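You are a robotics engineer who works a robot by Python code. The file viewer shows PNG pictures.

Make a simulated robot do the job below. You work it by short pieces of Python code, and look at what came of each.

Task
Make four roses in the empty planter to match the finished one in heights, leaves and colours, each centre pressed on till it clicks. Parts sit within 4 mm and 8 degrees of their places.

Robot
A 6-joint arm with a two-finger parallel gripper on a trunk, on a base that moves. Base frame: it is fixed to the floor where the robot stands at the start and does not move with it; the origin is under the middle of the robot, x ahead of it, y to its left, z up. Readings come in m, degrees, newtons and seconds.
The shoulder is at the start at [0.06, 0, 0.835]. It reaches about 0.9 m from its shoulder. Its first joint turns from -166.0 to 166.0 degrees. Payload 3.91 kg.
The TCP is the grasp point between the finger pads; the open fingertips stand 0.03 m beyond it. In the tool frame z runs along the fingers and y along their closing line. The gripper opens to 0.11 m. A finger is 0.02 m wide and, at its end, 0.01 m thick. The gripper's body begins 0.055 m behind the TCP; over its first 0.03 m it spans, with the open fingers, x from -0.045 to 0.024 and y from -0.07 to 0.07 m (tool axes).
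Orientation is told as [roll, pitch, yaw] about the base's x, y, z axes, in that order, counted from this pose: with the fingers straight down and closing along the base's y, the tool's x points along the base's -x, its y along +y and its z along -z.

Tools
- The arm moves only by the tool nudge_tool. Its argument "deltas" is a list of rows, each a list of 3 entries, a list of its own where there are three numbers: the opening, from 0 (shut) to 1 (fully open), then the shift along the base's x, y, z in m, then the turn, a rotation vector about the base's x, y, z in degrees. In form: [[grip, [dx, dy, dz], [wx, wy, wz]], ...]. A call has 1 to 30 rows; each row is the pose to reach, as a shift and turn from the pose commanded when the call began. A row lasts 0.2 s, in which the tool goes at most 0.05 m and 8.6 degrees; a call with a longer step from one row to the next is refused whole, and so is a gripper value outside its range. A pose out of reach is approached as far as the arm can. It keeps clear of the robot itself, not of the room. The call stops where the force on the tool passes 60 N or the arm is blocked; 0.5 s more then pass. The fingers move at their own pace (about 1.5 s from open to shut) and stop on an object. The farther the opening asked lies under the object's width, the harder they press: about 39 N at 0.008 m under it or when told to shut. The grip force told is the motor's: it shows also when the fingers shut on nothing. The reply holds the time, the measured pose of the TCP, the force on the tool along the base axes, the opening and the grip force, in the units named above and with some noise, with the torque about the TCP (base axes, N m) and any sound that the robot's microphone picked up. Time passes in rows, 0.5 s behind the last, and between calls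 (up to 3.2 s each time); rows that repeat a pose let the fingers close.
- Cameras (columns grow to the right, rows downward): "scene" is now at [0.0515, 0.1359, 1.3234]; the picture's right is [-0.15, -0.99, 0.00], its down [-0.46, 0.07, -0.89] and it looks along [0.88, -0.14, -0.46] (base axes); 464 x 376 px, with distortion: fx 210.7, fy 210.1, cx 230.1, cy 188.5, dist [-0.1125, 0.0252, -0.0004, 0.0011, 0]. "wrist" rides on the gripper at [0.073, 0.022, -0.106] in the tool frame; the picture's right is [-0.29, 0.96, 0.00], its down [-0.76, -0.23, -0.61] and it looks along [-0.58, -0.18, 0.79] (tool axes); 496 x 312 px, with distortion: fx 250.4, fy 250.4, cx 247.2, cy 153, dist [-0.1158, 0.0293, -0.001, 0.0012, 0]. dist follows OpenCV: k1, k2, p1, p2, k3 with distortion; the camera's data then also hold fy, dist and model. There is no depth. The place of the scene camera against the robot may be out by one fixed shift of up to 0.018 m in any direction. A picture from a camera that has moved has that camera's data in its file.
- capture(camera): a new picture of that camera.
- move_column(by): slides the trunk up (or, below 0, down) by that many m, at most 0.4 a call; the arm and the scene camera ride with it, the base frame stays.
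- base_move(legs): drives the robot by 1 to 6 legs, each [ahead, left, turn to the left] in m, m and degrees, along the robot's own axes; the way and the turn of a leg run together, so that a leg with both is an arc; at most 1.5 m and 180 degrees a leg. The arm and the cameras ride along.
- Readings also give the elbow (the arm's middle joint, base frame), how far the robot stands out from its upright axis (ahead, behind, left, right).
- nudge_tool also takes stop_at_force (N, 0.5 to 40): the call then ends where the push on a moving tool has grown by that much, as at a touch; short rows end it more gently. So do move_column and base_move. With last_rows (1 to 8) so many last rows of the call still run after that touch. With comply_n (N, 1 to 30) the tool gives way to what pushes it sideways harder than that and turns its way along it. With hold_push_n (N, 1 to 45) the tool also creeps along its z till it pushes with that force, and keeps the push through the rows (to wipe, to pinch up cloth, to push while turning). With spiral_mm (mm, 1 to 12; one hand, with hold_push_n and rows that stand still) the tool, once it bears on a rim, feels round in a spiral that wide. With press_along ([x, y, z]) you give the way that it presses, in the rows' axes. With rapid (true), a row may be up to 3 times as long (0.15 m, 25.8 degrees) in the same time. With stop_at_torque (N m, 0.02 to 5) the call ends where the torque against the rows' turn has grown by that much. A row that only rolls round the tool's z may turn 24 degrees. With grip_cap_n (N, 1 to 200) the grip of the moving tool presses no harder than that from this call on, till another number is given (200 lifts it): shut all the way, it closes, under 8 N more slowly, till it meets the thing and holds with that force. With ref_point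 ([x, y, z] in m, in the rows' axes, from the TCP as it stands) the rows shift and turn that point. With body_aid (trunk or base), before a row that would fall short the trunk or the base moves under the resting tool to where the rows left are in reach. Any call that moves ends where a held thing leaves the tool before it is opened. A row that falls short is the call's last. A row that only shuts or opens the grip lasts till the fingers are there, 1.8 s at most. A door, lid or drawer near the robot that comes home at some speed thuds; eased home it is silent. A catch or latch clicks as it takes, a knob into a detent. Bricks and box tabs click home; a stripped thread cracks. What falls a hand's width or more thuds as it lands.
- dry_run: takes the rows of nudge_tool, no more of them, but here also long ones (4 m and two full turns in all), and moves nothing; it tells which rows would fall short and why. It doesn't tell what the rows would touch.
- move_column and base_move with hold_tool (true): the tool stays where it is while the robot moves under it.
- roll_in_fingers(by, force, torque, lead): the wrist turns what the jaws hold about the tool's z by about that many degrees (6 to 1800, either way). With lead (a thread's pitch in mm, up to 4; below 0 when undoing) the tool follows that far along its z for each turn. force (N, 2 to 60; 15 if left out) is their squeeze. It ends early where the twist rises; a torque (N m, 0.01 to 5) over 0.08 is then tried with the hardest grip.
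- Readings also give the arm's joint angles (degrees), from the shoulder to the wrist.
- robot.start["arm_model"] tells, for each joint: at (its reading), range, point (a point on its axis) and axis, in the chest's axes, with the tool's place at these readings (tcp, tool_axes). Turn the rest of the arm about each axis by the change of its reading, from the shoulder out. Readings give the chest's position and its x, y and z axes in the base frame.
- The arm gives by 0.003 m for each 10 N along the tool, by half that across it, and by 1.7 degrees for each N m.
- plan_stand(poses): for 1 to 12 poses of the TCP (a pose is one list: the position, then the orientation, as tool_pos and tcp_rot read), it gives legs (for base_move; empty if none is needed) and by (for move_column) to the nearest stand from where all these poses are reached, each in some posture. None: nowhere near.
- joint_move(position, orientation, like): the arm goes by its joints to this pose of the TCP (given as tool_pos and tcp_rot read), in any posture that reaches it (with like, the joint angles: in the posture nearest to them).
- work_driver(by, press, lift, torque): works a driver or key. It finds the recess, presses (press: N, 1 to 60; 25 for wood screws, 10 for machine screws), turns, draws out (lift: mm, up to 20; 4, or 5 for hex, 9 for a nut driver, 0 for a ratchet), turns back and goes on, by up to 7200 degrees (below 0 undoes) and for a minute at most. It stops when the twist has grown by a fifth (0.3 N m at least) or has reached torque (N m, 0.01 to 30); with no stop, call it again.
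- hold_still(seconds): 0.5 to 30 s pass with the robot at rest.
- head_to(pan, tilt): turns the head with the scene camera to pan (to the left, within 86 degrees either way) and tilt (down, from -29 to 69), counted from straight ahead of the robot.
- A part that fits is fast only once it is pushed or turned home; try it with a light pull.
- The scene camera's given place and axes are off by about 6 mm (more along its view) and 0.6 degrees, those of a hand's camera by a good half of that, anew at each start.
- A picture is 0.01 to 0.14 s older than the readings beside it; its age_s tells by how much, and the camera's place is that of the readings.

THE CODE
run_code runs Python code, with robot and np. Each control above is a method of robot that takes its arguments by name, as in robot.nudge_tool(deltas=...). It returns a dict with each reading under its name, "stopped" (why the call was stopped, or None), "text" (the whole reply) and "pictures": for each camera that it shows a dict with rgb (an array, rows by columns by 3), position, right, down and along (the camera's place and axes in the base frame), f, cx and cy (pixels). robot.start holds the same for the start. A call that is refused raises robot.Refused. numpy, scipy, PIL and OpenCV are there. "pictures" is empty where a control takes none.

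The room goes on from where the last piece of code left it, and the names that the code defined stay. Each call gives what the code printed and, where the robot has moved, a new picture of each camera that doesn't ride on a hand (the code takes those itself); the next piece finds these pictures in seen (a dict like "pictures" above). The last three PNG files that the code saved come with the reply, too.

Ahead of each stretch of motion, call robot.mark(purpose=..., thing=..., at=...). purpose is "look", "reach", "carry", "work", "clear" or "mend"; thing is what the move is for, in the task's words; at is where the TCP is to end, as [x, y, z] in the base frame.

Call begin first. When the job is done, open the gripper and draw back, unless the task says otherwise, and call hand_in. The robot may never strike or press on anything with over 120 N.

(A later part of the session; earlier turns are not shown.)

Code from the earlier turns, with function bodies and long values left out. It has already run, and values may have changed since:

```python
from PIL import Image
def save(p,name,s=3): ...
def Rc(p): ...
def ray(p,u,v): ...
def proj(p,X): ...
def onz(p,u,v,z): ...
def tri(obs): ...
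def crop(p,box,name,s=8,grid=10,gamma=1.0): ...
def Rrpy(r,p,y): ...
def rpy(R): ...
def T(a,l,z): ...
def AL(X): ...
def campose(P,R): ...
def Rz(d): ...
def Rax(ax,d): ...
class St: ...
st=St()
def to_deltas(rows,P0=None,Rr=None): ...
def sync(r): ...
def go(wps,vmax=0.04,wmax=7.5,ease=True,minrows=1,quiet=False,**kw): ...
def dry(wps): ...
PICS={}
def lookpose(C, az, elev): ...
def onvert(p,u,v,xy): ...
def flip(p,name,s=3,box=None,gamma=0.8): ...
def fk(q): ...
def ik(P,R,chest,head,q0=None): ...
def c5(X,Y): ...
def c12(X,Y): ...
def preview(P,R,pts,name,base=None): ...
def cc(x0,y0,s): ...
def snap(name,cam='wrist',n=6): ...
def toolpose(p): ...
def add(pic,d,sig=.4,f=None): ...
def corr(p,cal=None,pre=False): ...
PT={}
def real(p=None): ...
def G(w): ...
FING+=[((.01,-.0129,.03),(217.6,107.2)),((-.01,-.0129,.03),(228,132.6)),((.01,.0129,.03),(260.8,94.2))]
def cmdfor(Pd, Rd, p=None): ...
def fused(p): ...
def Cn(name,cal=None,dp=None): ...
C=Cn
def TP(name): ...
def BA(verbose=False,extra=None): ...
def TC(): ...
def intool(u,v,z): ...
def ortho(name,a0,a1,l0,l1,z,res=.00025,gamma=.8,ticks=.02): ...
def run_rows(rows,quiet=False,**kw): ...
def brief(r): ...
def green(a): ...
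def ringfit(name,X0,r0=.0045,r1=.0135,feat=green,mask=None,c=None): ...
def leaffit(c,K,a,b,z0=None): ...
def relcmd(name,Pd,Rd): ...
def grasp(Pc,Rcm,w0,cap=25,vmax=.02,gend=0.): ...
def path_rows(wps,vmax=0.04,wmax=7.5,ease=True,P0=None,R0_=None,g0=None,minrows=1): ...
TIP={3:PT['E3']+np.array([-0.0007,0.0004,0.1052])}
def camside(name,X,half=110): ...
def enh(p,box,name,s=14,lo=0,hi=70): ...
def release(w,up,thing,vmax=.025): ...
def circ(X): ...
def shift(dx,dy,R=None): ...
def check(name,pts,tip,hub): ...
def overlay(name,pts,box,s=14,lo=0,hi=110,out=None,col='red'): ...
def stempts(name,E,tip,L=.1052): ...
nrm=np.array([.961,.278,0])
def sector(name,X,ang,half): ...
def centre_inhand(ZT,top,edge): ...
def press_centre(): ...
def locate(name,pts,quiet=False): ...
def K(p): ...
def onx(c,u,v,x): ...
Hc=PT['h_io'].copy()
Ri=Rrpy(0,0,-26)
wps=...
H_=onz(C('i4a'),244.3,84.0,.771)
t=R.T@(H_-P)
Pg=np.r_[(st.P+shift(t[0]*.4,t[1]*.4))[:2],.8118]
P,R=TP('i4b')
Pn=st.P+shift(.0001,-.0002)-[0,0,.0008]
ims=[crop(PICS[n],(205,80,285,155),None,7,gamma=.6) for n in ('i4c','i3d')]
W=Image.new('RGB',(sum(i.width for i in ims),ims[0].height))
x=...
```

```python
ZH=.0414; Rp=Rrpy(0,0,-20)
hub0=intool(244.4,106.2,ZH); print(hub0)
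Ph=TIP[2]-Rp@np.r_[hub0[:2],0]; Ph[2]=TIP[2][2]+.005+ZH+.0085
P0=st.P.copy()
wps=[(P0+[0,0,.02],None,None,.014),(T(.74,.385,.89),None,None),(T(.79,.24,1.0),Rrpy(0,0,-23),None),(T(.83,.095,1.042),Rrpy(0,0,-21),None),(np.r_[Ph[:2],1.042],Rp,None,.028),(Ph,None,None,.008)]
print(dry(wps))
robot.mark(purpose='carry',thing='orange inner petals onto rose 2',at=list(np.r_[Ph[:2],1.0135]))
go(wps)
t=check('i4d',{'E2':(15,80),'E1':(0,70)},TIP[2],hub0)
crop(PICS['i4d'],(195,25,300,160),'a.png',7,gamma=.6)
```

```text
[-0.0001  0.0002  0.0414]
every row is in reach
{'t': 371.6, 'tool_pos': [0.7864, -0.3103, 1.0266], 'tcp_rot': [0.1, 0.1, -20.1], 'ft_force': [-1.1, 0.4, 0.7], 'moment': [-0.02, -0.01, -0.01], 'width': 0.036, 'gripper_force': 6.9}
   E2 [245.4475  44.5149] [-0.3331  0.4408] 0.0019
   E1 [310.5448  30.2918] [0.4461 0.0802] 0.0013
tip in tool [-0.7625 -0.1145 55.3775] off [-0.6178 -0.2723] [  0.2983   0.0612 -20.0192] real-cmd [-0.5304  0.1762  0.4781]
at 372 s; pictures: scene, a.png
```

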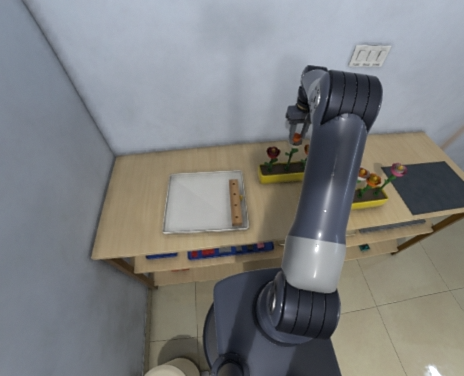

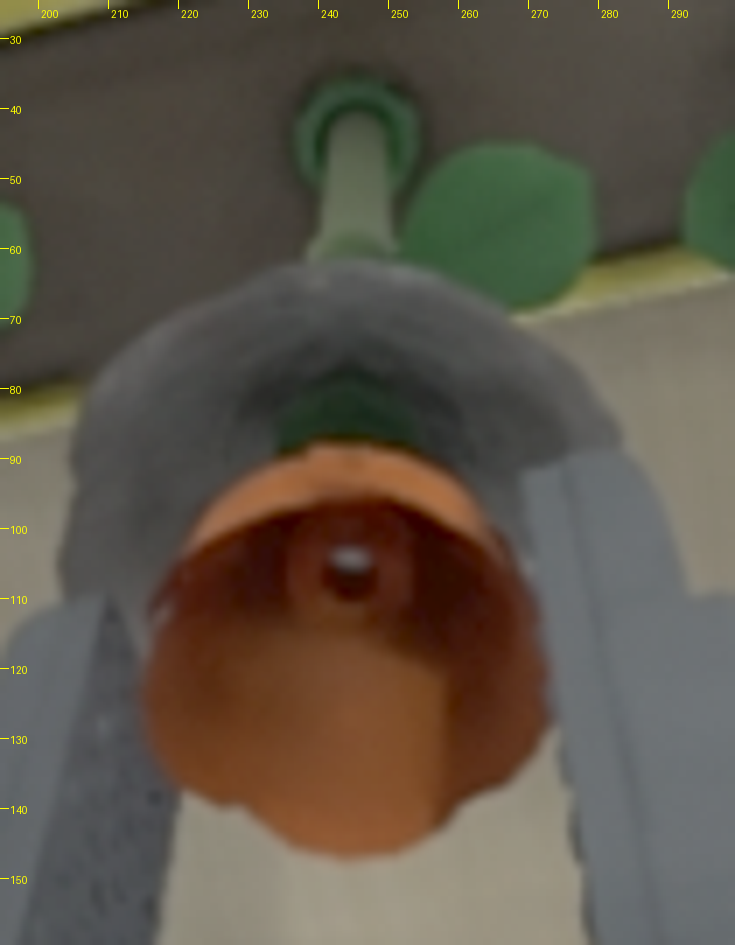

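```python
Pn=st.P+shift(-.0003,-.0001)-[0,0,.0035]
go([(Pn,None,None,.002)],ease=False,stop_at_force=3.5)
t=check('i4e',{'E2':(15,80),'E1':(0,70)},TIP[2],hub0)
```

```text
{'t': 372.3, 'tool_pos': [0.7879, -0.3105, 1.0237], 'tcp_rot': [0.1, 0.1, -20.1], 'ft_force': [-0.2, 0.3, -0.7], 'moment': [0.0, -0.01, 0.01], 'width': 0.036, 'gripper_force': 7.9}
   E2 [245.2641  45.2929] [ 0.7652 -0.1914] 0.0019
   E1 [311.1873  30.9453] [ 1.8419 -0.2491] 0.0019
tip in tool [-0.9488 -0.3524 52.1545] off [-0.8041 -0.5102] [  0.2396   0.054  -20.1084] real-cmd [-0.8564  0.7308  0.7564]
at 372 s; pictures: scene
```

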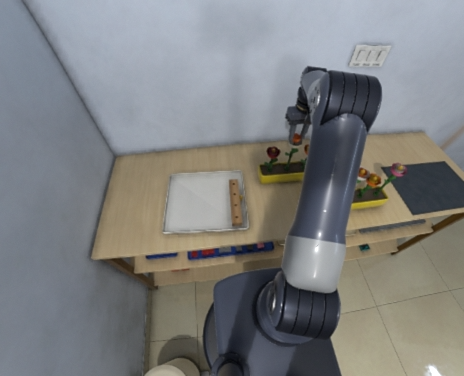

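```python
locate('i4e',{'E2':(15,80)}); P,R=TP('i4e'); o=R.T@(TIP[2]-P)-hub0; print(o*1000)
Pn=st.P+shift(-.0003,-.0004)
go([(Pn-[0,0,.0004],None,None,.0007),(np.r_[Pn[:2],1.0128],None,None,.0013)],ease=False,stop_at_force=3.5)
t=check('i4f',{'E2':(15,80)},TIP[2],hub0)
ims=[crop(PICS[n],(200,70,290,160),None,6,gamma=.55) for n in ('i4f','i3g')]
W=Image.new('RGB',(1080,540))
for i,m in enumerate(ims): W.paste(m,(i*540,0))
W.save('a.png')
```

```text
E2 [245.2824  45.3198] [-0.4693  0.0921] 0.0019
[-0.3975 -0.6156 11.0957]
{'t': 374.5, 'tool_pos': [0.788, -0.3108, 1.0134], 'tcp_rot': [0.1, 0.1, -20.1], 'ft_force': [0.3, -0.7, 0.5], 'moment': [0.01, 0.0, 0.0], 'width': 0.036, 'gripper_force': 7.4}
   E2 [245.0581  46.5091] [-0.2854  0.4141] 0.0011
tip in tool [ 0.8735 -0.3972 42.3673] off [ 1.0181 -0.555 ] [  0.1893   0.1925 -20.1264] real-cmd [0.8394 0.6658 0.662 ]
at 375 s; pictures: scene, a.png
```

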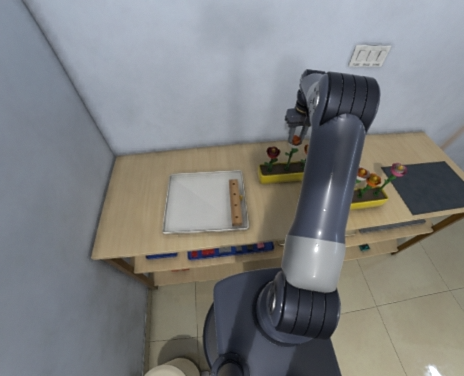

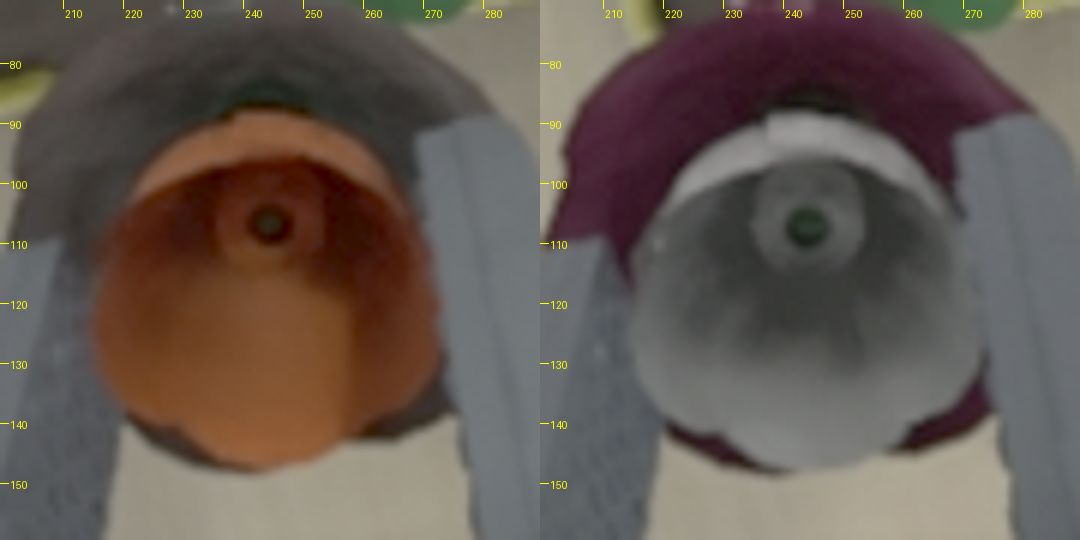

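```python
release(.046,.022,'orange inner petals of rose 2')
snap('r2d'); locate('r2d',{'E2':(15,80)})
ims=[overlay(n,stempts(n,PT[f'E{k}'],TIP[k],L=.1556)[-24:-12],(215,60,275,128),9,0,hi) for n,k,hi in (('r2d',2,110),('r4d',4,140))]
W=Image.new('RGB',(sum(i.width for i in ims),ims[0].height)); x=0
for i in ims: W.paste(i,(x,0)); x+=i.width
W.save('a.png'); print(proj(C('r2d'),TIP[2]),TP('r2d')[0])
X=PT['cRt']; vis=[]
for n,p in PICS.items():
    if p['f']>230:
        c=C(n); u,v=proj(c,X); d=(X-c['position'])@np.array(c['along'])
        if d>0 and 15<u<480 and 10<v<165: vis.append((n,round(u),round(v),round(d,3),AL(c['position']).round(3).tolist()))
for v in vis: print(v)
```

```text
{'t': 375.8, 'tool_pos': [0.7876, -0.3104, 1.036], 'tcp_rot': [0.1, 0.2, -20.1], 'ft_force': [0.9, -0.2, 0.5], 'moment': [-0.01, 0.0, 0.01], 'width': 0.0459, 'gripper_force': 0.0}
   E2 [244.8977  42.1339] [-0.3821  0.0069] 0.0019
[243.1704  90.8728] [ 0.7885 -0.3103  1.0358]
('mA', 418, 69, np.float64(0.411), [0.566, -0.015, 1.209])
('mB', 447, 14, np.float64(0.247), [0.71, 0.043, 1.08])
('mC', 258, 45, np.float64(0.284), [0.705, 0.09, 1.05])
('g2a', 218, 62, np.float64(0.246), [0.686, 0.324, 1.042])
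('g2b', 213, 80, np.float64(0.21), [0.685, 0.323, 0.996])
('l2d', 308, 163, np.float64(0.36), [0.849, 0.039, 1.069])
('r1b', 309, 160, np.float64(0.361), [0.85, 0.041, 1.073])
('g1a', 242, 88, np.float64(0.318), [0.631, 0.328, 1.094])
('g1b', 242, 105, np.float64(0.281), [0.632, 0.327, 1.049])
('g0a', 259, 120, np.float64(0.351), [0.577, 0.33, 1.098])
('g0b', 261, 142, np.float64(0.31), [0.576, 0.328, 1.047])
('g0c', 261, 142, np.float64(0.309), [0.577, 0.329, 1.046])
('i4a', 89, 160, np.float64(0.217), [0.66, 0.441, 0.959])
at 376 s; pictures: scene, a.png
```

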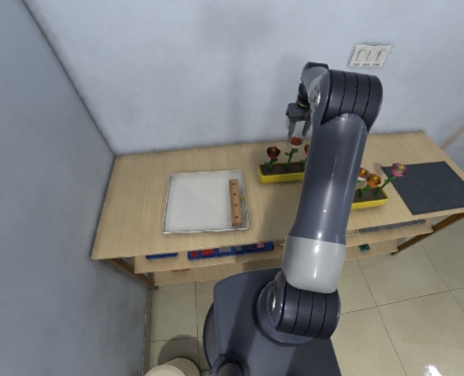

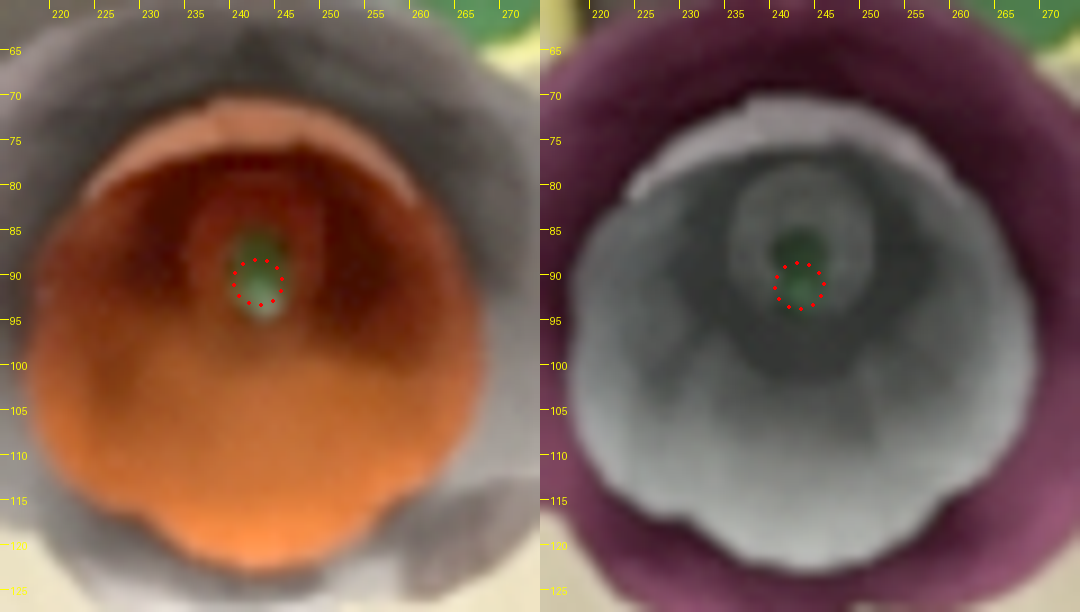

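```python
uv=proj(C('r2d'),TIP[2]); TIP[2]=onz(C('r2d'),uv[0]+.1,uv[1]+.7,TIP[2][2]); print(TIP[2]-PT['E2'])
ims=[]
for n in ('mB','mC','g2b','g0a'):
    u,v=proj(C(n),X); ims.append(crop(PICS[n],(u-28,max(0,v-25),u+28,max(0,v-25)+50),None,10,gamma=.7))
W=Image.new('RGB',(1120,1000))
for i,m in enumerate(ims): W.paste(m,((i%2)*560,(i//2)*500))
W.save('a.png')
ims=[ortho(n,.70,.78,.225,.315,.791,res=.00016,gamma=.7,ticks=.01) for n in ('mC','g2b')]
W=Image.new('RGB',(sum(i.width for i in ims),ims[0].height)); x=0
for i in ims: W.paste(i,(x,0)); x+=i.width
W.save('b.png')
```

```text
[0.0007 0.0004 0.1556]
at 376 s; pictures: a.png, b.png
```

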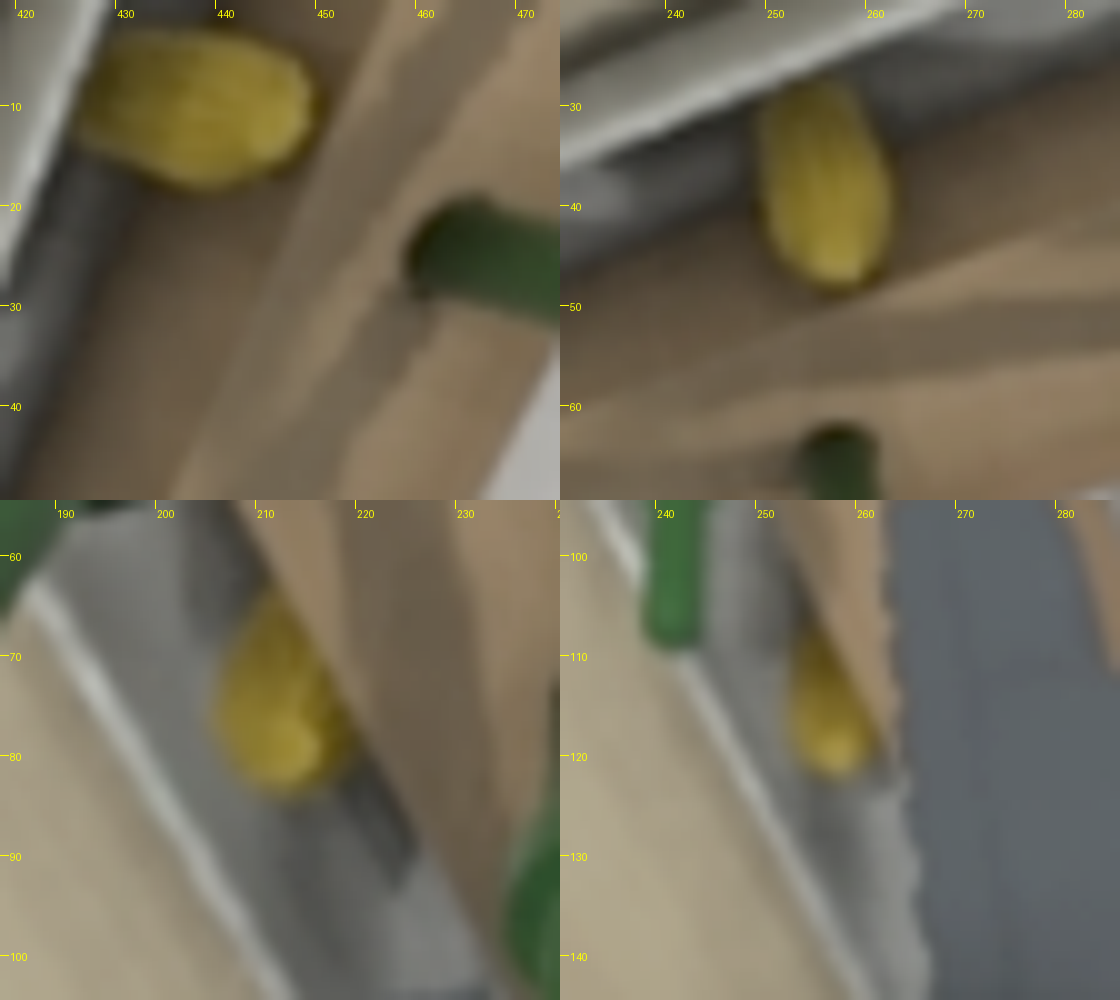

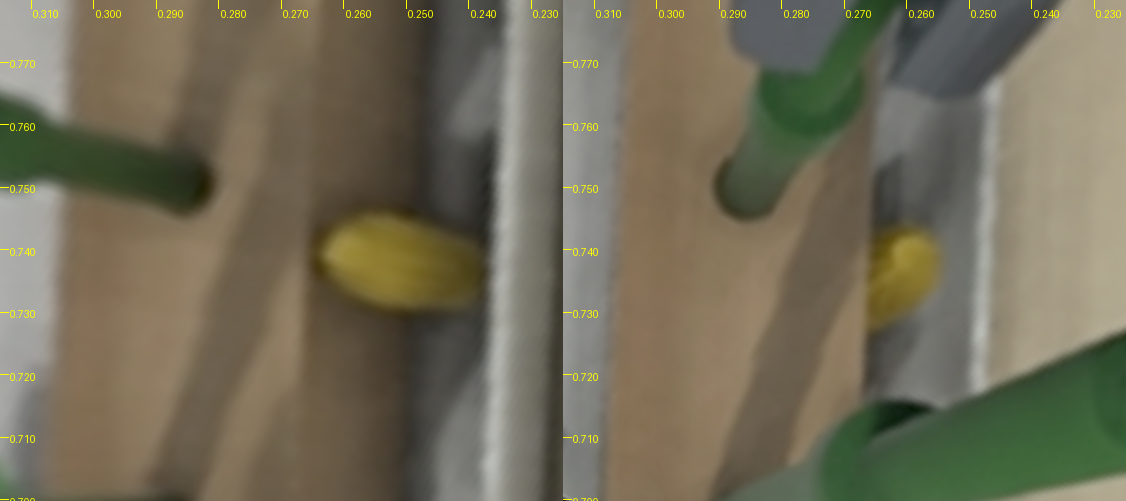

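```python
cR=PT['cRt'].copy(); Rc_=Rrpy(0,0,63.0)
Pa=np.r_[(cR-Rc_@np.array([-.0057,0,0]))[:2],.828]; print(AL(Pa))
wps=[(T(.80,.12,1.02),Rrpy(0,0,8),G(.036)),(T(.748,.235,.93),Rrpy(0,0,50),G(.028)),(np.r_[Pa[:2],.865],Rc_,None),(Pa,None,None,.02)]
print(dry(wps))
robot.mark(purpose='reach',thing='centre for rose 2',at=list(np.r_[Pa[:2],.8118]))
go(wps)
snap('c4a'); crop(PICS['c4a'],(180,55,320,160),'a.png',8,gamma=.7); crop(PICS['c4a'],(0,0,496,312),'b.png',2,0)
print(proj(C('c4a'),cR),TP('c4a')[0]-st.P)
```

```text
[0.7394 0.2537 0.828 ]
every row is in reach
{'t': 379.0, 'tool_pos': [0.7795, -0.0689, 0.8294], 'tcp_rot': [0.3, 0.1, 63.0], 'ft_force': [0.1, -0.2, 0.6], 'moment': [0.01, 0.02, 0.0], 'width': 0.0274, 'gripper_force': 0.2}
[246.4752 115.2939] [0.0007 0.0006 0.001 ]
at 379 s; pictures: scene, a.png, b.png
```

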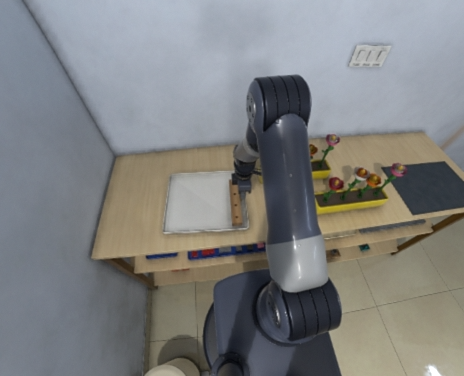

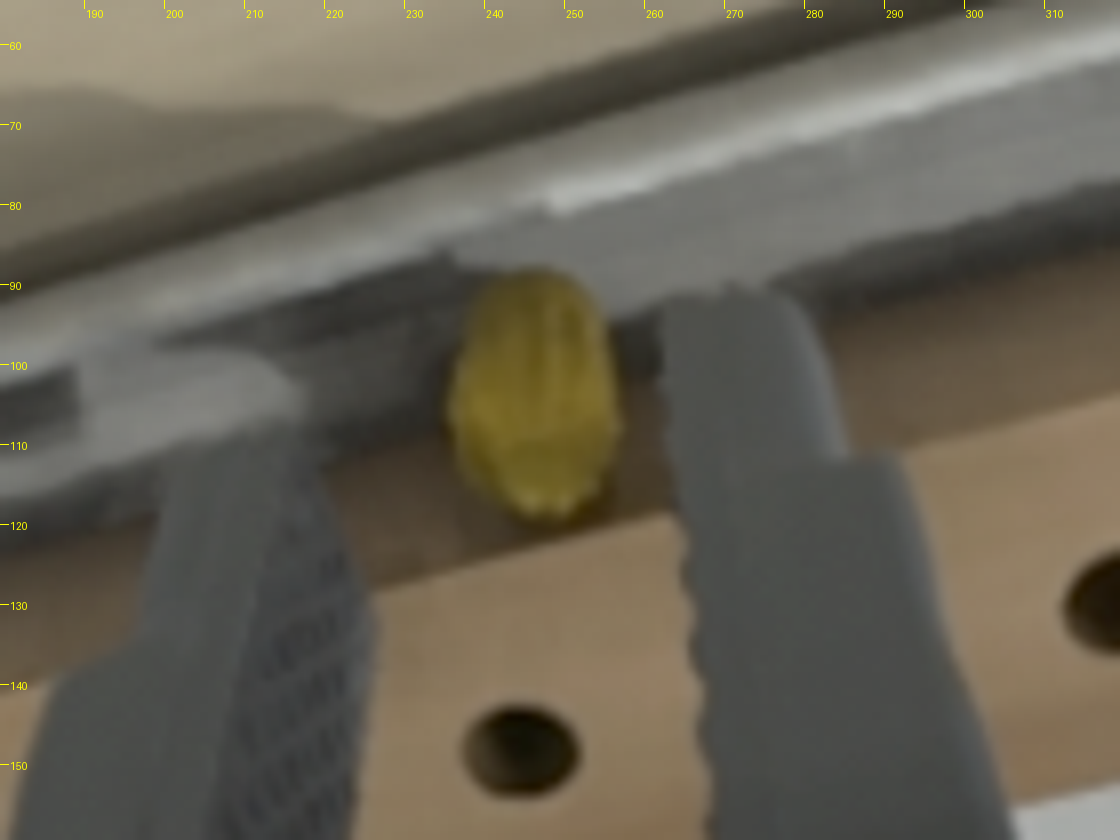

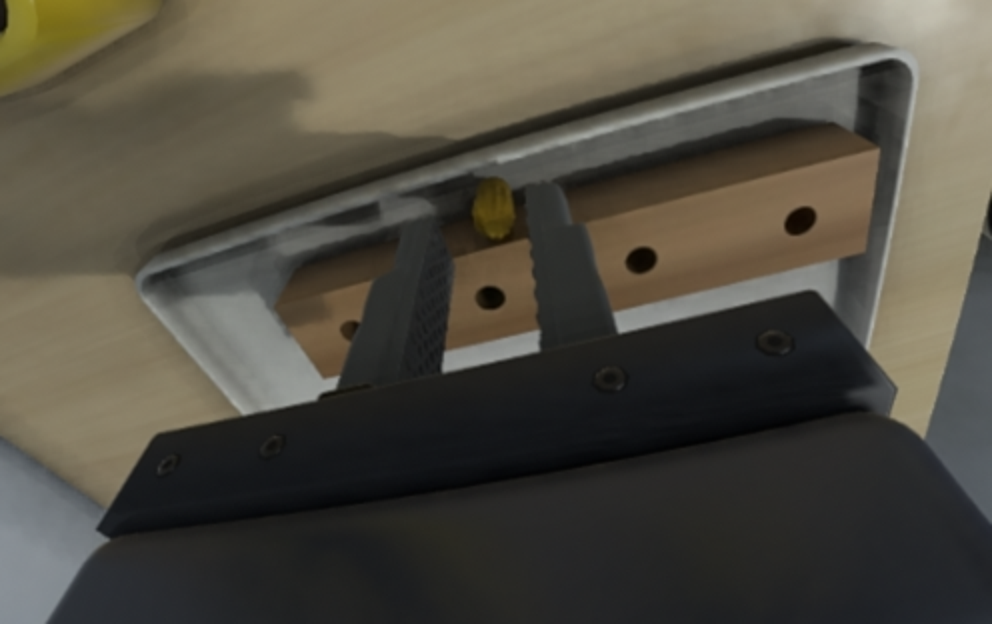

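```python
P,R=TP('c4a'); c=C('c4a')
for uv in ((226.5,128.3),(263,118.4),(292,111),(319,104)): print('edge',(R.T@(onz(c,*uv,.791)-P)*1000).round(1))
print('top',(R.T@(onz(c,246.5,114.0,.7903)-P)*1000).round(1),'foot',(R.T@(onz(c,246.3,88,.762)-P)*1000-6.6*nrm).round(1))
print('rim',(R.T@(onz(c,255,78.5,.774)-P)*1000).round(1), AL(onz(c,244.7,148.3,.791)),AL(PT['b2']))
print(FING)
```

```text
edge [-10.8 -16.   37.9]
edge [-10.7   9.9  38. ]
edge [-10.9  29.5  38.1]
edge [-10.9  47.4  38.3]
top [-4.7  0.2 38.7] foot [-4.8 -0.1 67. ]
rim [11.1 11.  55. ] [0.7504 0.2847 0.791 ] [0.7506 0.2857 0.7904]
[((0.01, -0.0549, 0.03), (158.0, 124.6)), ((-0.01, -0.0549, 0.03), (171.4, 147.4)), ((0.01, 0.0549, 0.03), (331.3, 75.2)), ((-0.01, 0.0549, 0.03), (335.0, 105.3)), ((0.01, -0.0129, 0.03), (217.6, 107.2)), ((-0.01, -0.0129, 0.03), (228, 132.6)), ((0.01, 0.0129, 0.03), (260.8, 94.2))]
at 379 s; pictures: none, as the robot has not moved
```

```python
Pg=np.r_[(st.P+shift(.0011,0))[:2],.8112]
go([(np.r_[Pg[:2],.8255],None,None,.0015),(Pg,None,G(.023),.003)],ease=False,stop_at_force=3,grip_cap_n=7.5)
snap('c4b'); crop(PICS['c4b'],(200,70,300,160),'a.png',10,gamma=.7); P,R=TP('c4b'); print(P-st.P,P)
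```

```text
{'t': 381.5, 'tool_pos': [0.7789, -0.0696, 0.8122], 'tcp_rot': [0.0, 0.2, 62.8], 'ft_force': [-0.1, -0.6, 0.5], 'moment': [0.01, -0.04, -0.03], 'width': 0.0235, 'gripper_force': 0.2}
[-0.0009  0.0006  0.0012] [ 0.7773 -0.0693  0.8124]
at 382 s; pictures: scene, a.png
```

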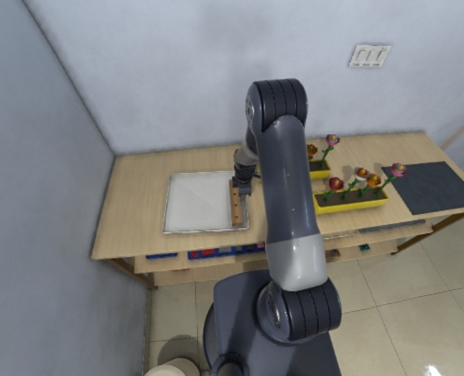

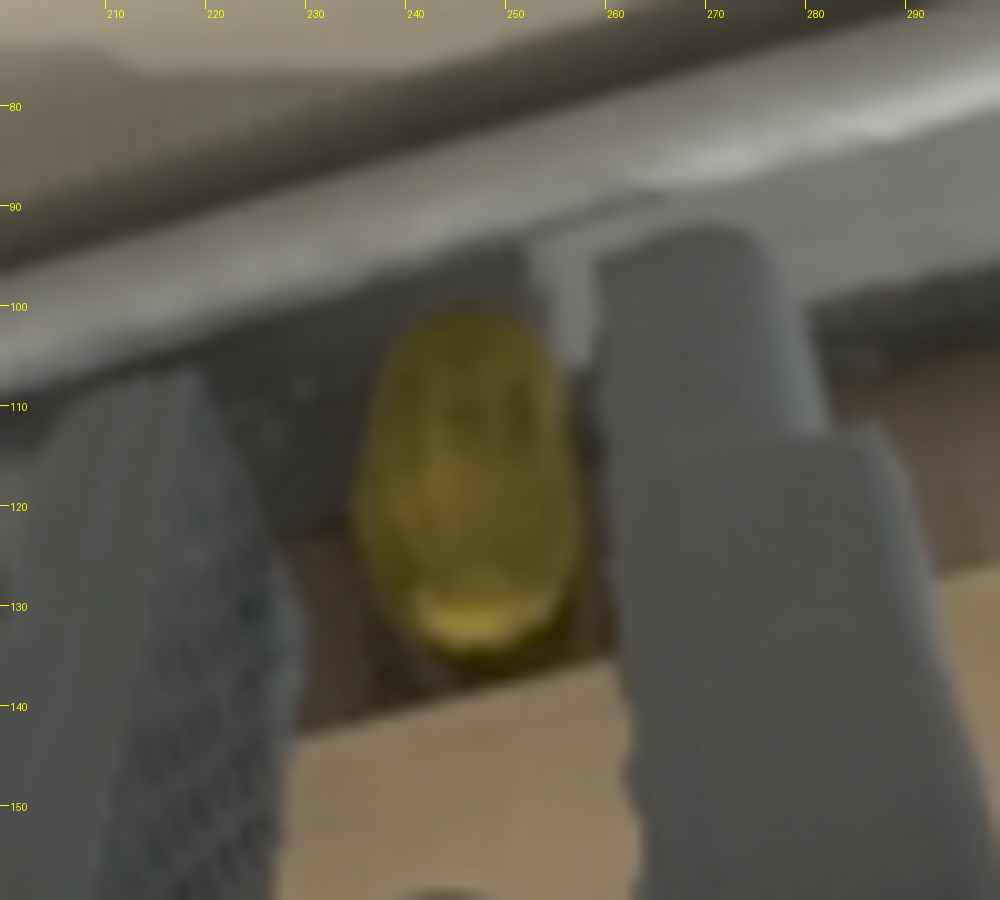

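```python
print('top',intool(246.7,129.3,.0220),'edge',intool(229,143.3,.0213),intool(260.5,135.4,.0213))
run_rows([(st.P,st.R,G(w)) for w in (.019,.015,.011,.005)],grip_cap_n=8)
snap('c4c'); crop(PICS['c4c'],(215,85,280,150),'a.png',13,gamma=.6); P,R=TP('c4c'); print(P-st.P,P)
```

```text
top [-0.0063  0.      0.022 ] edge [-0.0125 -0.0136  0.0213] [-0.0126  0.007   0.0213]
{'t': 383.1, 'tool_pos': [0.7782, -0.0697, 0.8116], 'tcp_rot': [0.1, -0.1, 62.9], 'ft_force': [0.4, 0.0, 0.5], 'moment': [0.02, 0.03, 0.01], 'width': 0.0126, 'gripper_force': 8.4}
   ['mean force: [-0.11, -0.05, -0.03]']
[-0.0008  0.0003  0.0001] [ 0.7775 -0.0697  0.8113]
at 383 s; pictures: scene, a.png
```

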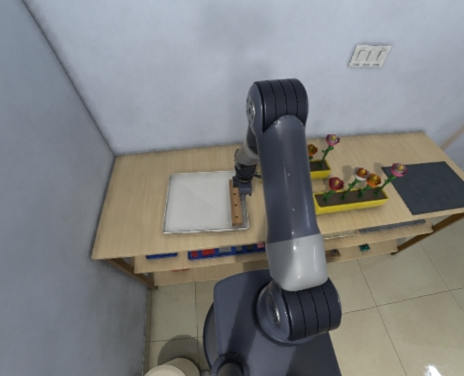

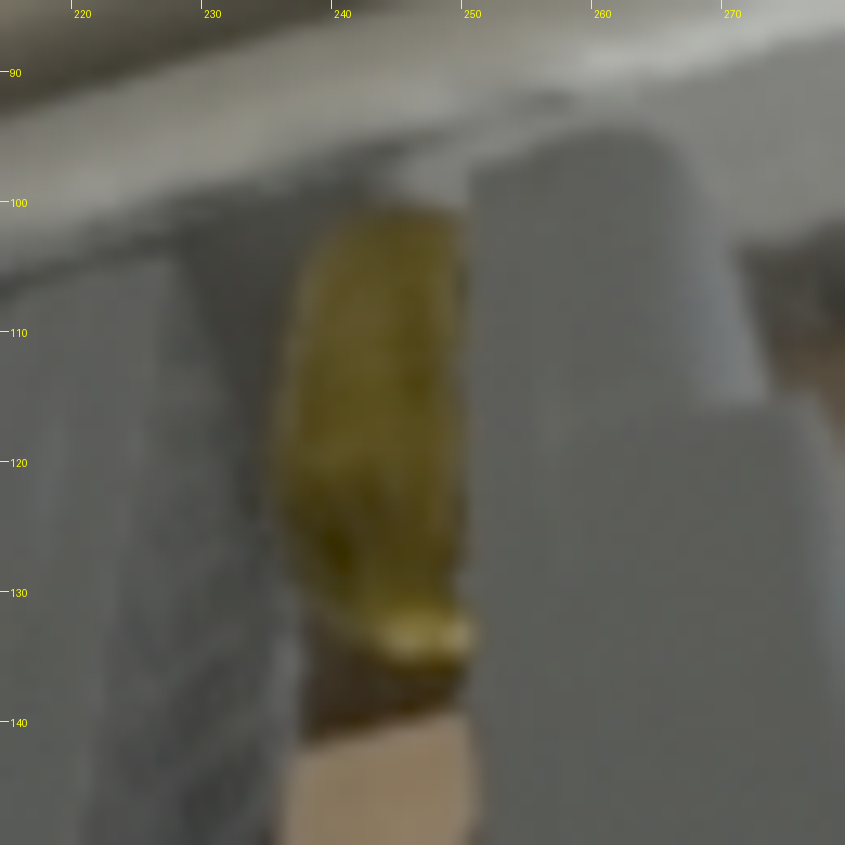

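```python
ZT=.0215; hub0=centre_inhand(ZT,(246.8,129.8),(246.7,100.2)); print(hub0)
Rp=Rrpy(0,0,-20)
Ph=TIP[2]-Rp@np.r_[hub0[:2],0]; Ph[2]=TIP[2][2]+.004+ZT+.0285; print(Ph)
P0=st.P.copy()
wps=[(P0+shift(.001,0)+[0,0,.006],None,None,.006),(P0+shift(.003,0)+[0,0,.035],None,None,.015),(T(.75,.235,.93),Rrpy(0,0,48),None),(T(.785,.165,1.015),Rrpy(0,0,22),None),(T(.825,.08,1.046),Rrpy(0,0,-8),None),(np.r_[Ph[:2],1.046],Rp,None,.028),(Ph,None,None,.009)]
print(dry(wps))
robot.mark(purpose='carry',thing='centre onto rose 2',at=list(np.r_[Ph[:2],1.0125]))
go(wps)
t=check('c4d',{'E2':(15,80)},TIP[2],hub0)
crop(PICS['c4d'],(215,75,280,150),'a.png',12,5,gamma=.55); crop(PICS['c4d'],(190,20,300,155),'b.png',7,gamma=.7)
```

```text
[-0.0063  0.0001  0.0215] [-0.0067 -0.0002  0.05  ]
[-0.0065 -0.0001  0.05  ]
[ 0.7815 -0.3084  1.0251]
every row is in reach
{'t': 387.4, 'tool_pos': [0.7831, -0.3104, 1.0267], 'tcp_rot': [-0.3, 0.0, -20.1], 'ft_force': [-0.5, 0.7, 0.3], 'moment': [-0.02, 0.01, -0.03], 'width': 0.0126, 'gripper_force': 8.6}
   E2 [248.2296  47.744 ] [ 0.025  -0.7243] 0.002
tip in tool [-5.6897  0.4911 55.2673] off [0.8375 0.586 ] [ -0.2519   0.0172 -20.0945] real-cmd [ 0.688  -0.6055  1.2706]
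at 387 s; pictures: scene, a.png, b.png
```

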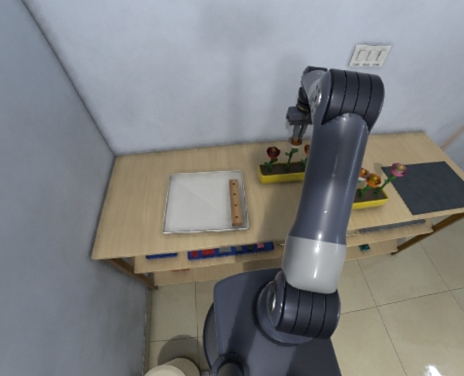

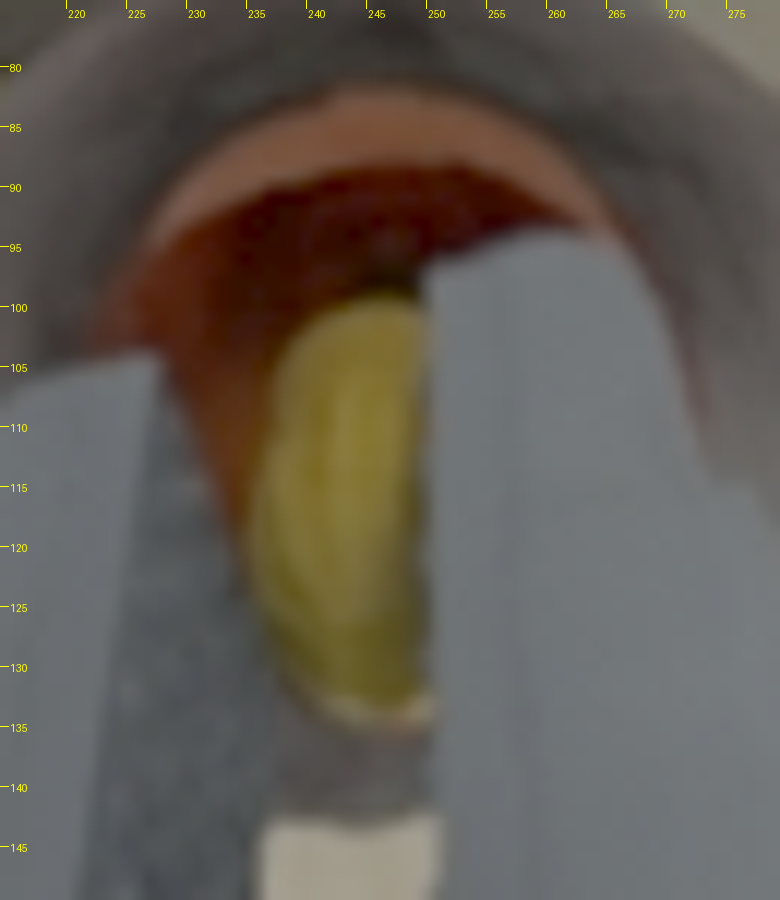

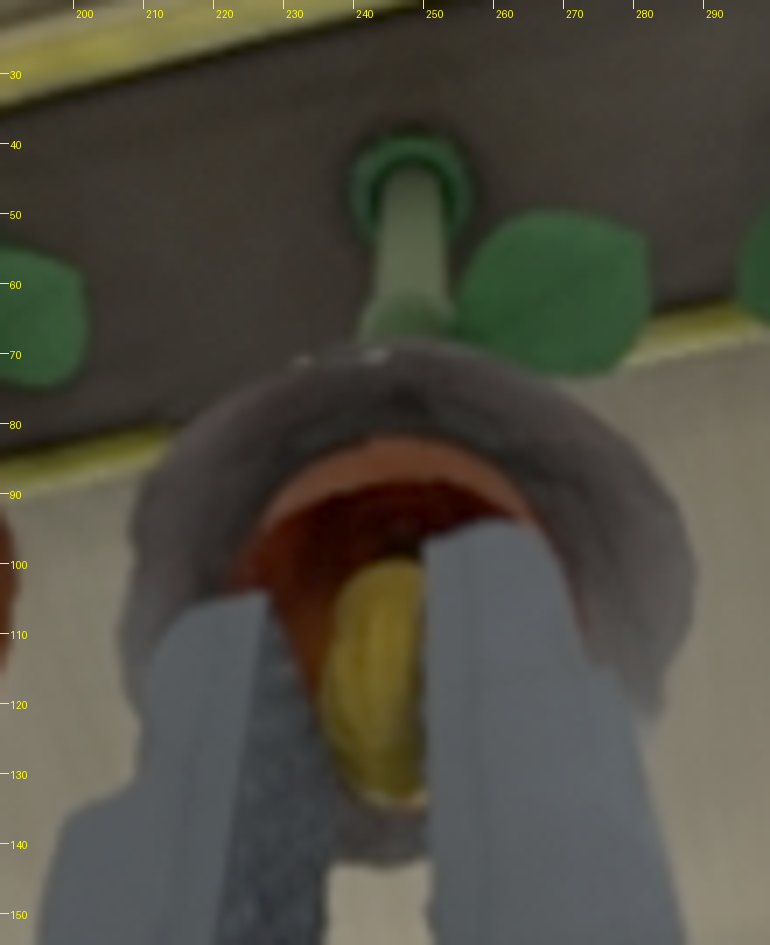

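```python
hub0=centre_inhand(ZT,(246.7,129.7),(246.6,99.2)); print((t-hub0)*1000)
Pn=st.P+shift(.0001,.0003)-[0,0,.0035]
go([(Pn,None,None,.002)],ease=False,stop_at_force=3.5)
t=check('c4e',{'E2':(15,80)},TIP[2],hub0)
```

```text
[-0.0063  0.0001  0.0215] [-0.0059 -0.0001  0.05  ]
[0.3606 0.5077 5.2673]
{'t': 388.2, 'tool_pos': [0.7809, -0.3094, 1.0223], 'tcp_rot': [-0.3, 0.1, -19.9], 'ft_force': [0.6, -0.2, 0.2], 'moment': [-0.02, 0.02, 0.03], 'width': 0.0126, 'gripper_force': 8.8}
   E2 [247.9291  49.4788] [-1.1322 -0.3123] 0.0009
tip in tool [-6.2435  0.1287 50.3519] off [-0.1932  0.1453] [ -0.1725   0.0818 -20.0383] real-cmd [ 0.3023 -0.5015 -0.1391]
at 388 s; pictures: scene
```

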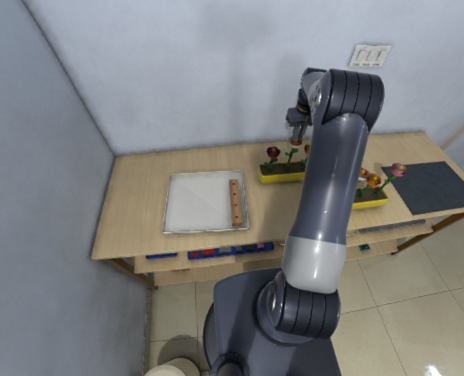

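```python
Pn=st.P.copy()
go([(np.r_[Pn[:2],1.0115],None,None,.0013)],ease=False,stop_at_force=4)
t=check('c4f',{'E2':(15,80)},TIP[2],hub0); print(st.P)
crop(PICS['c4f'],(200,65,295,160),'a.png',9,gamma=.55)
```

```text
{'t': 390.2, 'tool_pos': [0.7819, -0.3089, 1.013], 'tcp_rot': [-0.3, 0.0, -19.9], 'ft_force': [0.5, -0.9, 0.1], 'moment': [0.0, 0.0, -0.01], 'width': 0.0126, 'gripper_force': 8.5}
   E2 [247.429   51.1616] [-0.6517 -0.9333] 0.0036
tip in tool [-6.0149 -0.5567 41.5974] off [ 0.0354 -0.54  ] [ -0.2632   0.0056 -20.0853] real-cmd [0.704  0.1288 1.1917]
[ 0.7815 -0.3081  1.0115]
at 390 s; pictures: scene, a.png
```

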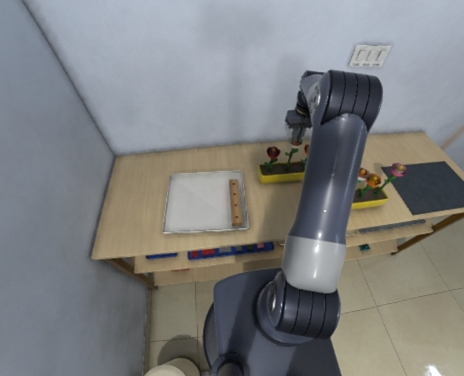

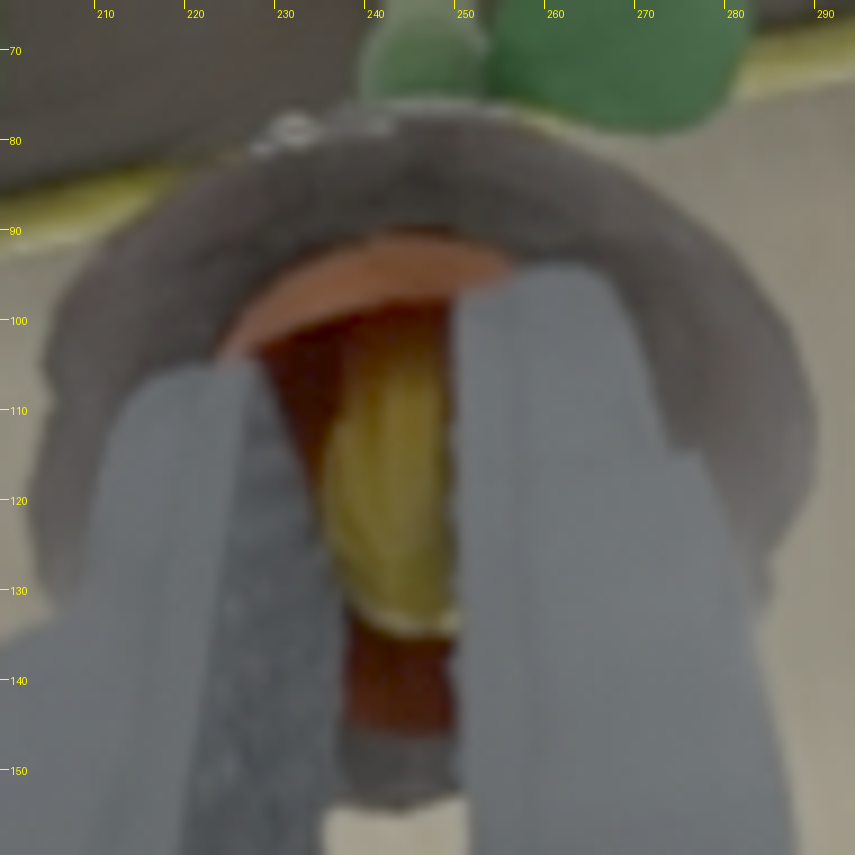

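```python
P0=st.P.copy(); P1=P0+shift(-.0056,0)
robot.mark(purpose='work',thing='press the centre till it clicks',at=list(P1+[0,0,.009]))
rows=[(P0+[0,0,.001],st.R,G(.019)),(P0+[0,0,.002],st.R,G(.019)),(P0+[0,0,.009],st.R,G(.019)),((P0+P1)/2+[0,0,.016],st.R,G(.019)),(P1+[0,0,.017],st.R,G(.019)),(P1+[0,0,.017],st.R,0.)]
r=run_rows(rows,grip_cap_n=20)
if r['width']>.003 or r['stopped']: print('fingers not shut')
else:
    r=go([(P1+[0,0,.012],None,None,.003),(P1-[0,0,.001],None,None,.0015)],ease=False,stop_at_force=20)
snap('c4g'); crop(PICS['c4g'],(195,35,300,160),'a.png',7,gamma=.55)
```

```text
{'t': 393.2, 'tool_pos': [0.7873, -0.3108, 1.0312], 'tcp_rot': [0.1, 0.0, -20.1], 'ft_force': [-0.6, 0.3, 0.5], 'moment': [-0.01, -0.04, -0.01], 'width': 0.0001, 'gripper_force': 26.7}
{'t': 396.2, 'tool_pos': [0.7875, -0.3104, 1.0238], 'tcp_rot': [-0.2, -0.6, -20.0], 'ft_force': [0.0, -0.4, 3.4], 'moment': [0.0, 0.02, 0.02], 'width': 0.0001, 'gripper_force': 26.6}
   ['heard: snap', "stopped in row 11: the force on the tool changed by as much as was asked; the commanded pose now lies on the row's line, as far along as the tool got"]
at 396 s; pictures: scene, a.png
```

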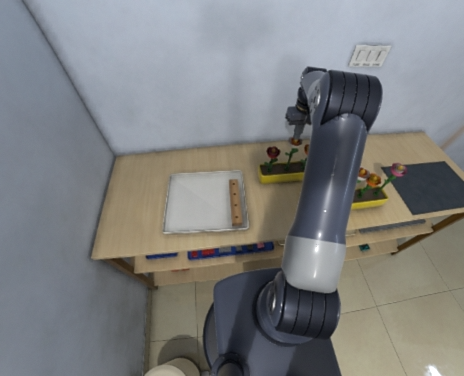

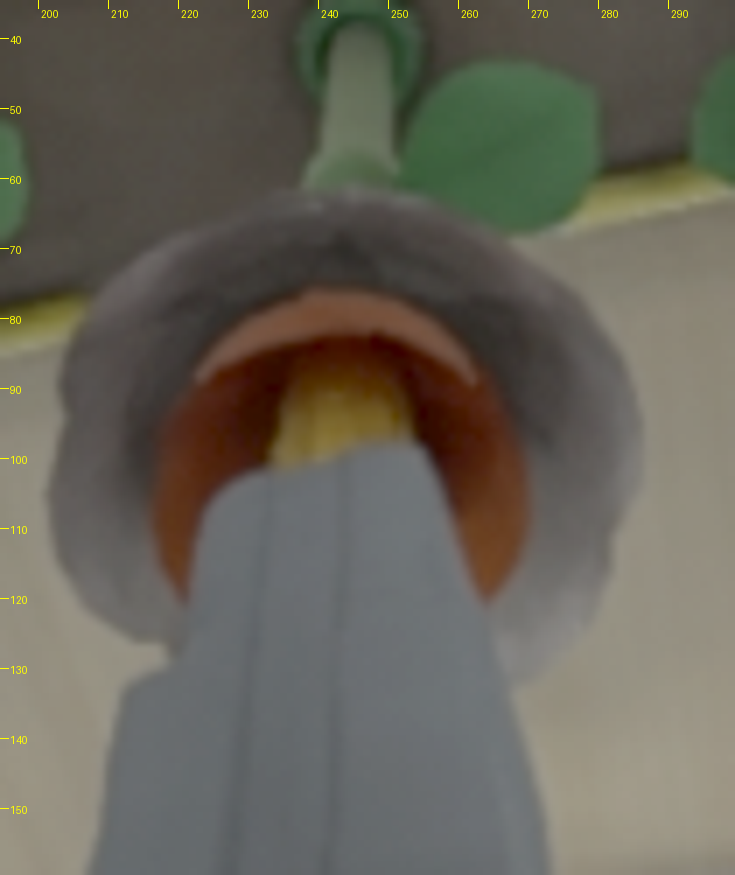

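```python
P0=st.P.copy(); Pf=T(.735,-.06,1.19)
wps=[(P0+[0,0,.03],None,G(.005),.02),(T(.82,.015,1.11),None,G(.05)),(Pf,Rrpy(0,0,-12),G(.09))]
print(dry(wps))
robot.mark(purpose='clear',thing='the finished roses',at=list(Pf))
go(wps,grip_cap_n=200)
snap('fin'); crop(PICS['fin'],(60,0,460,170),'a.png',3,0,gamma=.8); snap('sfin','scene'); crop(PICS['sfin'],(150,120,420,240),'b.png',4,0)
```

```text
every row is in reach
{'t': 398.9, 'tool_pos': [0.6472, -0.3561, 1.19], 'tcp_rot': [0.0, -0.1, -12.2], 'ft_force': [0.0, 0.4, 0.7], 'moment': [-0.03, -0.02, -0.01], 'width': 0.0901, 'gripper_force': 0.1}
at 399 s; pictures: scene, a.png, b.png
```

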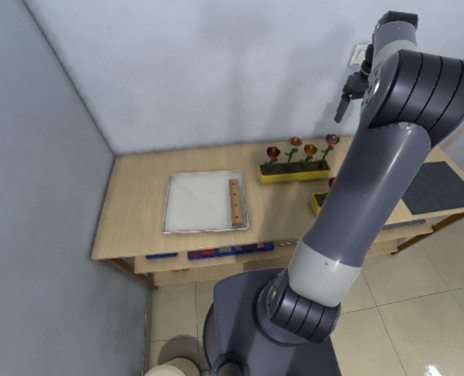

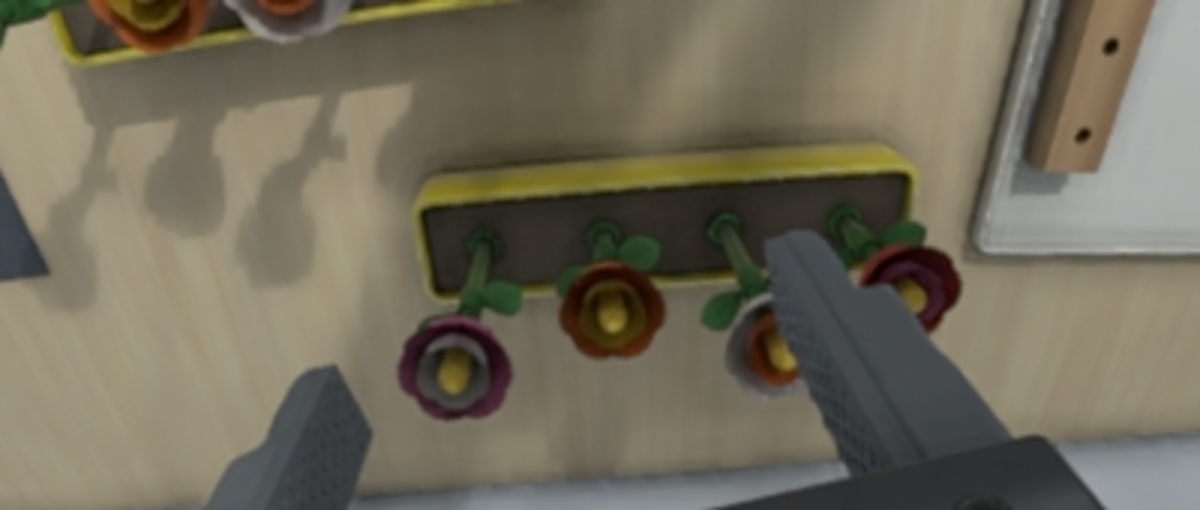

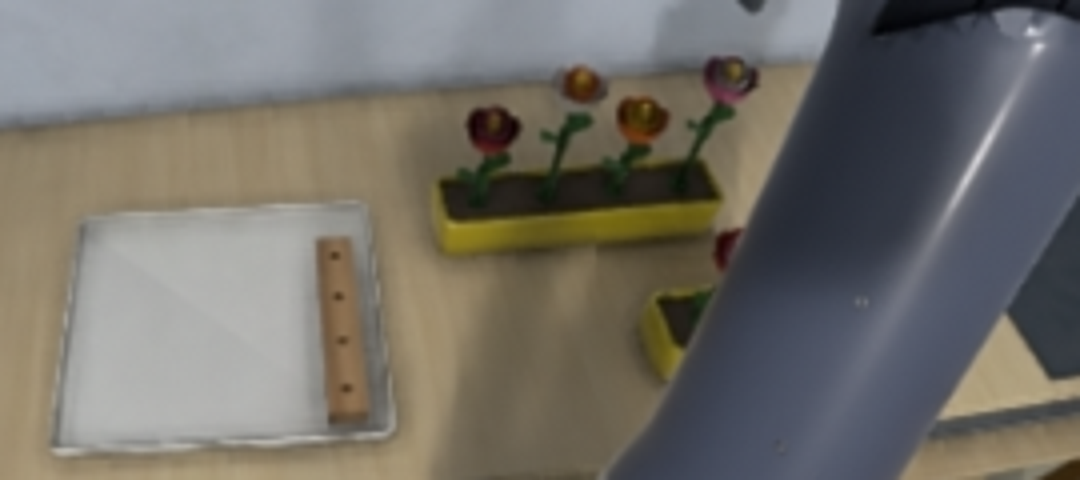

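```python
locate('fin',{'E4':(0,90),'E3':(0,70),'E2':(0,80),'E1':(0,70)})
dl=np.array([np.cos(np.radians(89)),np.sin(np.radians(89)),0])
def marks(g):
    out=[]
    for k in (1,2,3,4):
        E=PT[f'{g}{k}']; h=.05*(k%2==0)
        out+=[E+[0,0,.1275+h]]+[E+[0,0,.0524+h]+s*.0346*dl for s in (1,-1)]
    return np.array(out)
a=overlay('fin',marks('E'),(185,60,390,150),6,0,200); a.save('a.png')
best=[]
for n,p in PICS.items():
    if p['f']>230:
        c=C(n); X_=marks('M'); uv=proj(c,X_); d=(X_-c['position'])@np.array(c['along'])
        ok=(d>0)&(uv[:,0]>5)&(uv[:,0]<490)&(uv[:,1]>3)&(uv[:,1]<175); best.append((int(ok.sum()),n))
print(sorted(best)[-6:])
n=sorted(best)[-1][1]; uv=proj(C(n),marks('M')); bx=[max(0,int(uv[:,0].min())-25),max(0,int(uv[:,1].min())-35),min(496,int(uv[:,0].max())+25),int(uv[:,1].max())+25]; print(n,bx)
overlay(n,marks('M'),bx,max(2,1200//(bx[2]-bx[0])),0,200).save('b.png')
```

```text
E4 [221.1167  81.3675] [-2.4852  0.1787] 0.0023
   E3 [260.6679  78.4867] [-1.7812 -0.822 ] 0.0008
   E2 [301.0343  75.5564] [-1.8081 -0.6503] 0.0026
   E1 [340.3832  72.8506] [-2.2401 -2.1308] 0.0009
[(3, 'fin'), (3, 'l3h'), (5, 'l3g'), (5, 'r4b'), (11, 'mA'), (12, 'm1')]
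m1 [98, 8, 419, 187]
at 399 s; pictures: a.png, b.png
```

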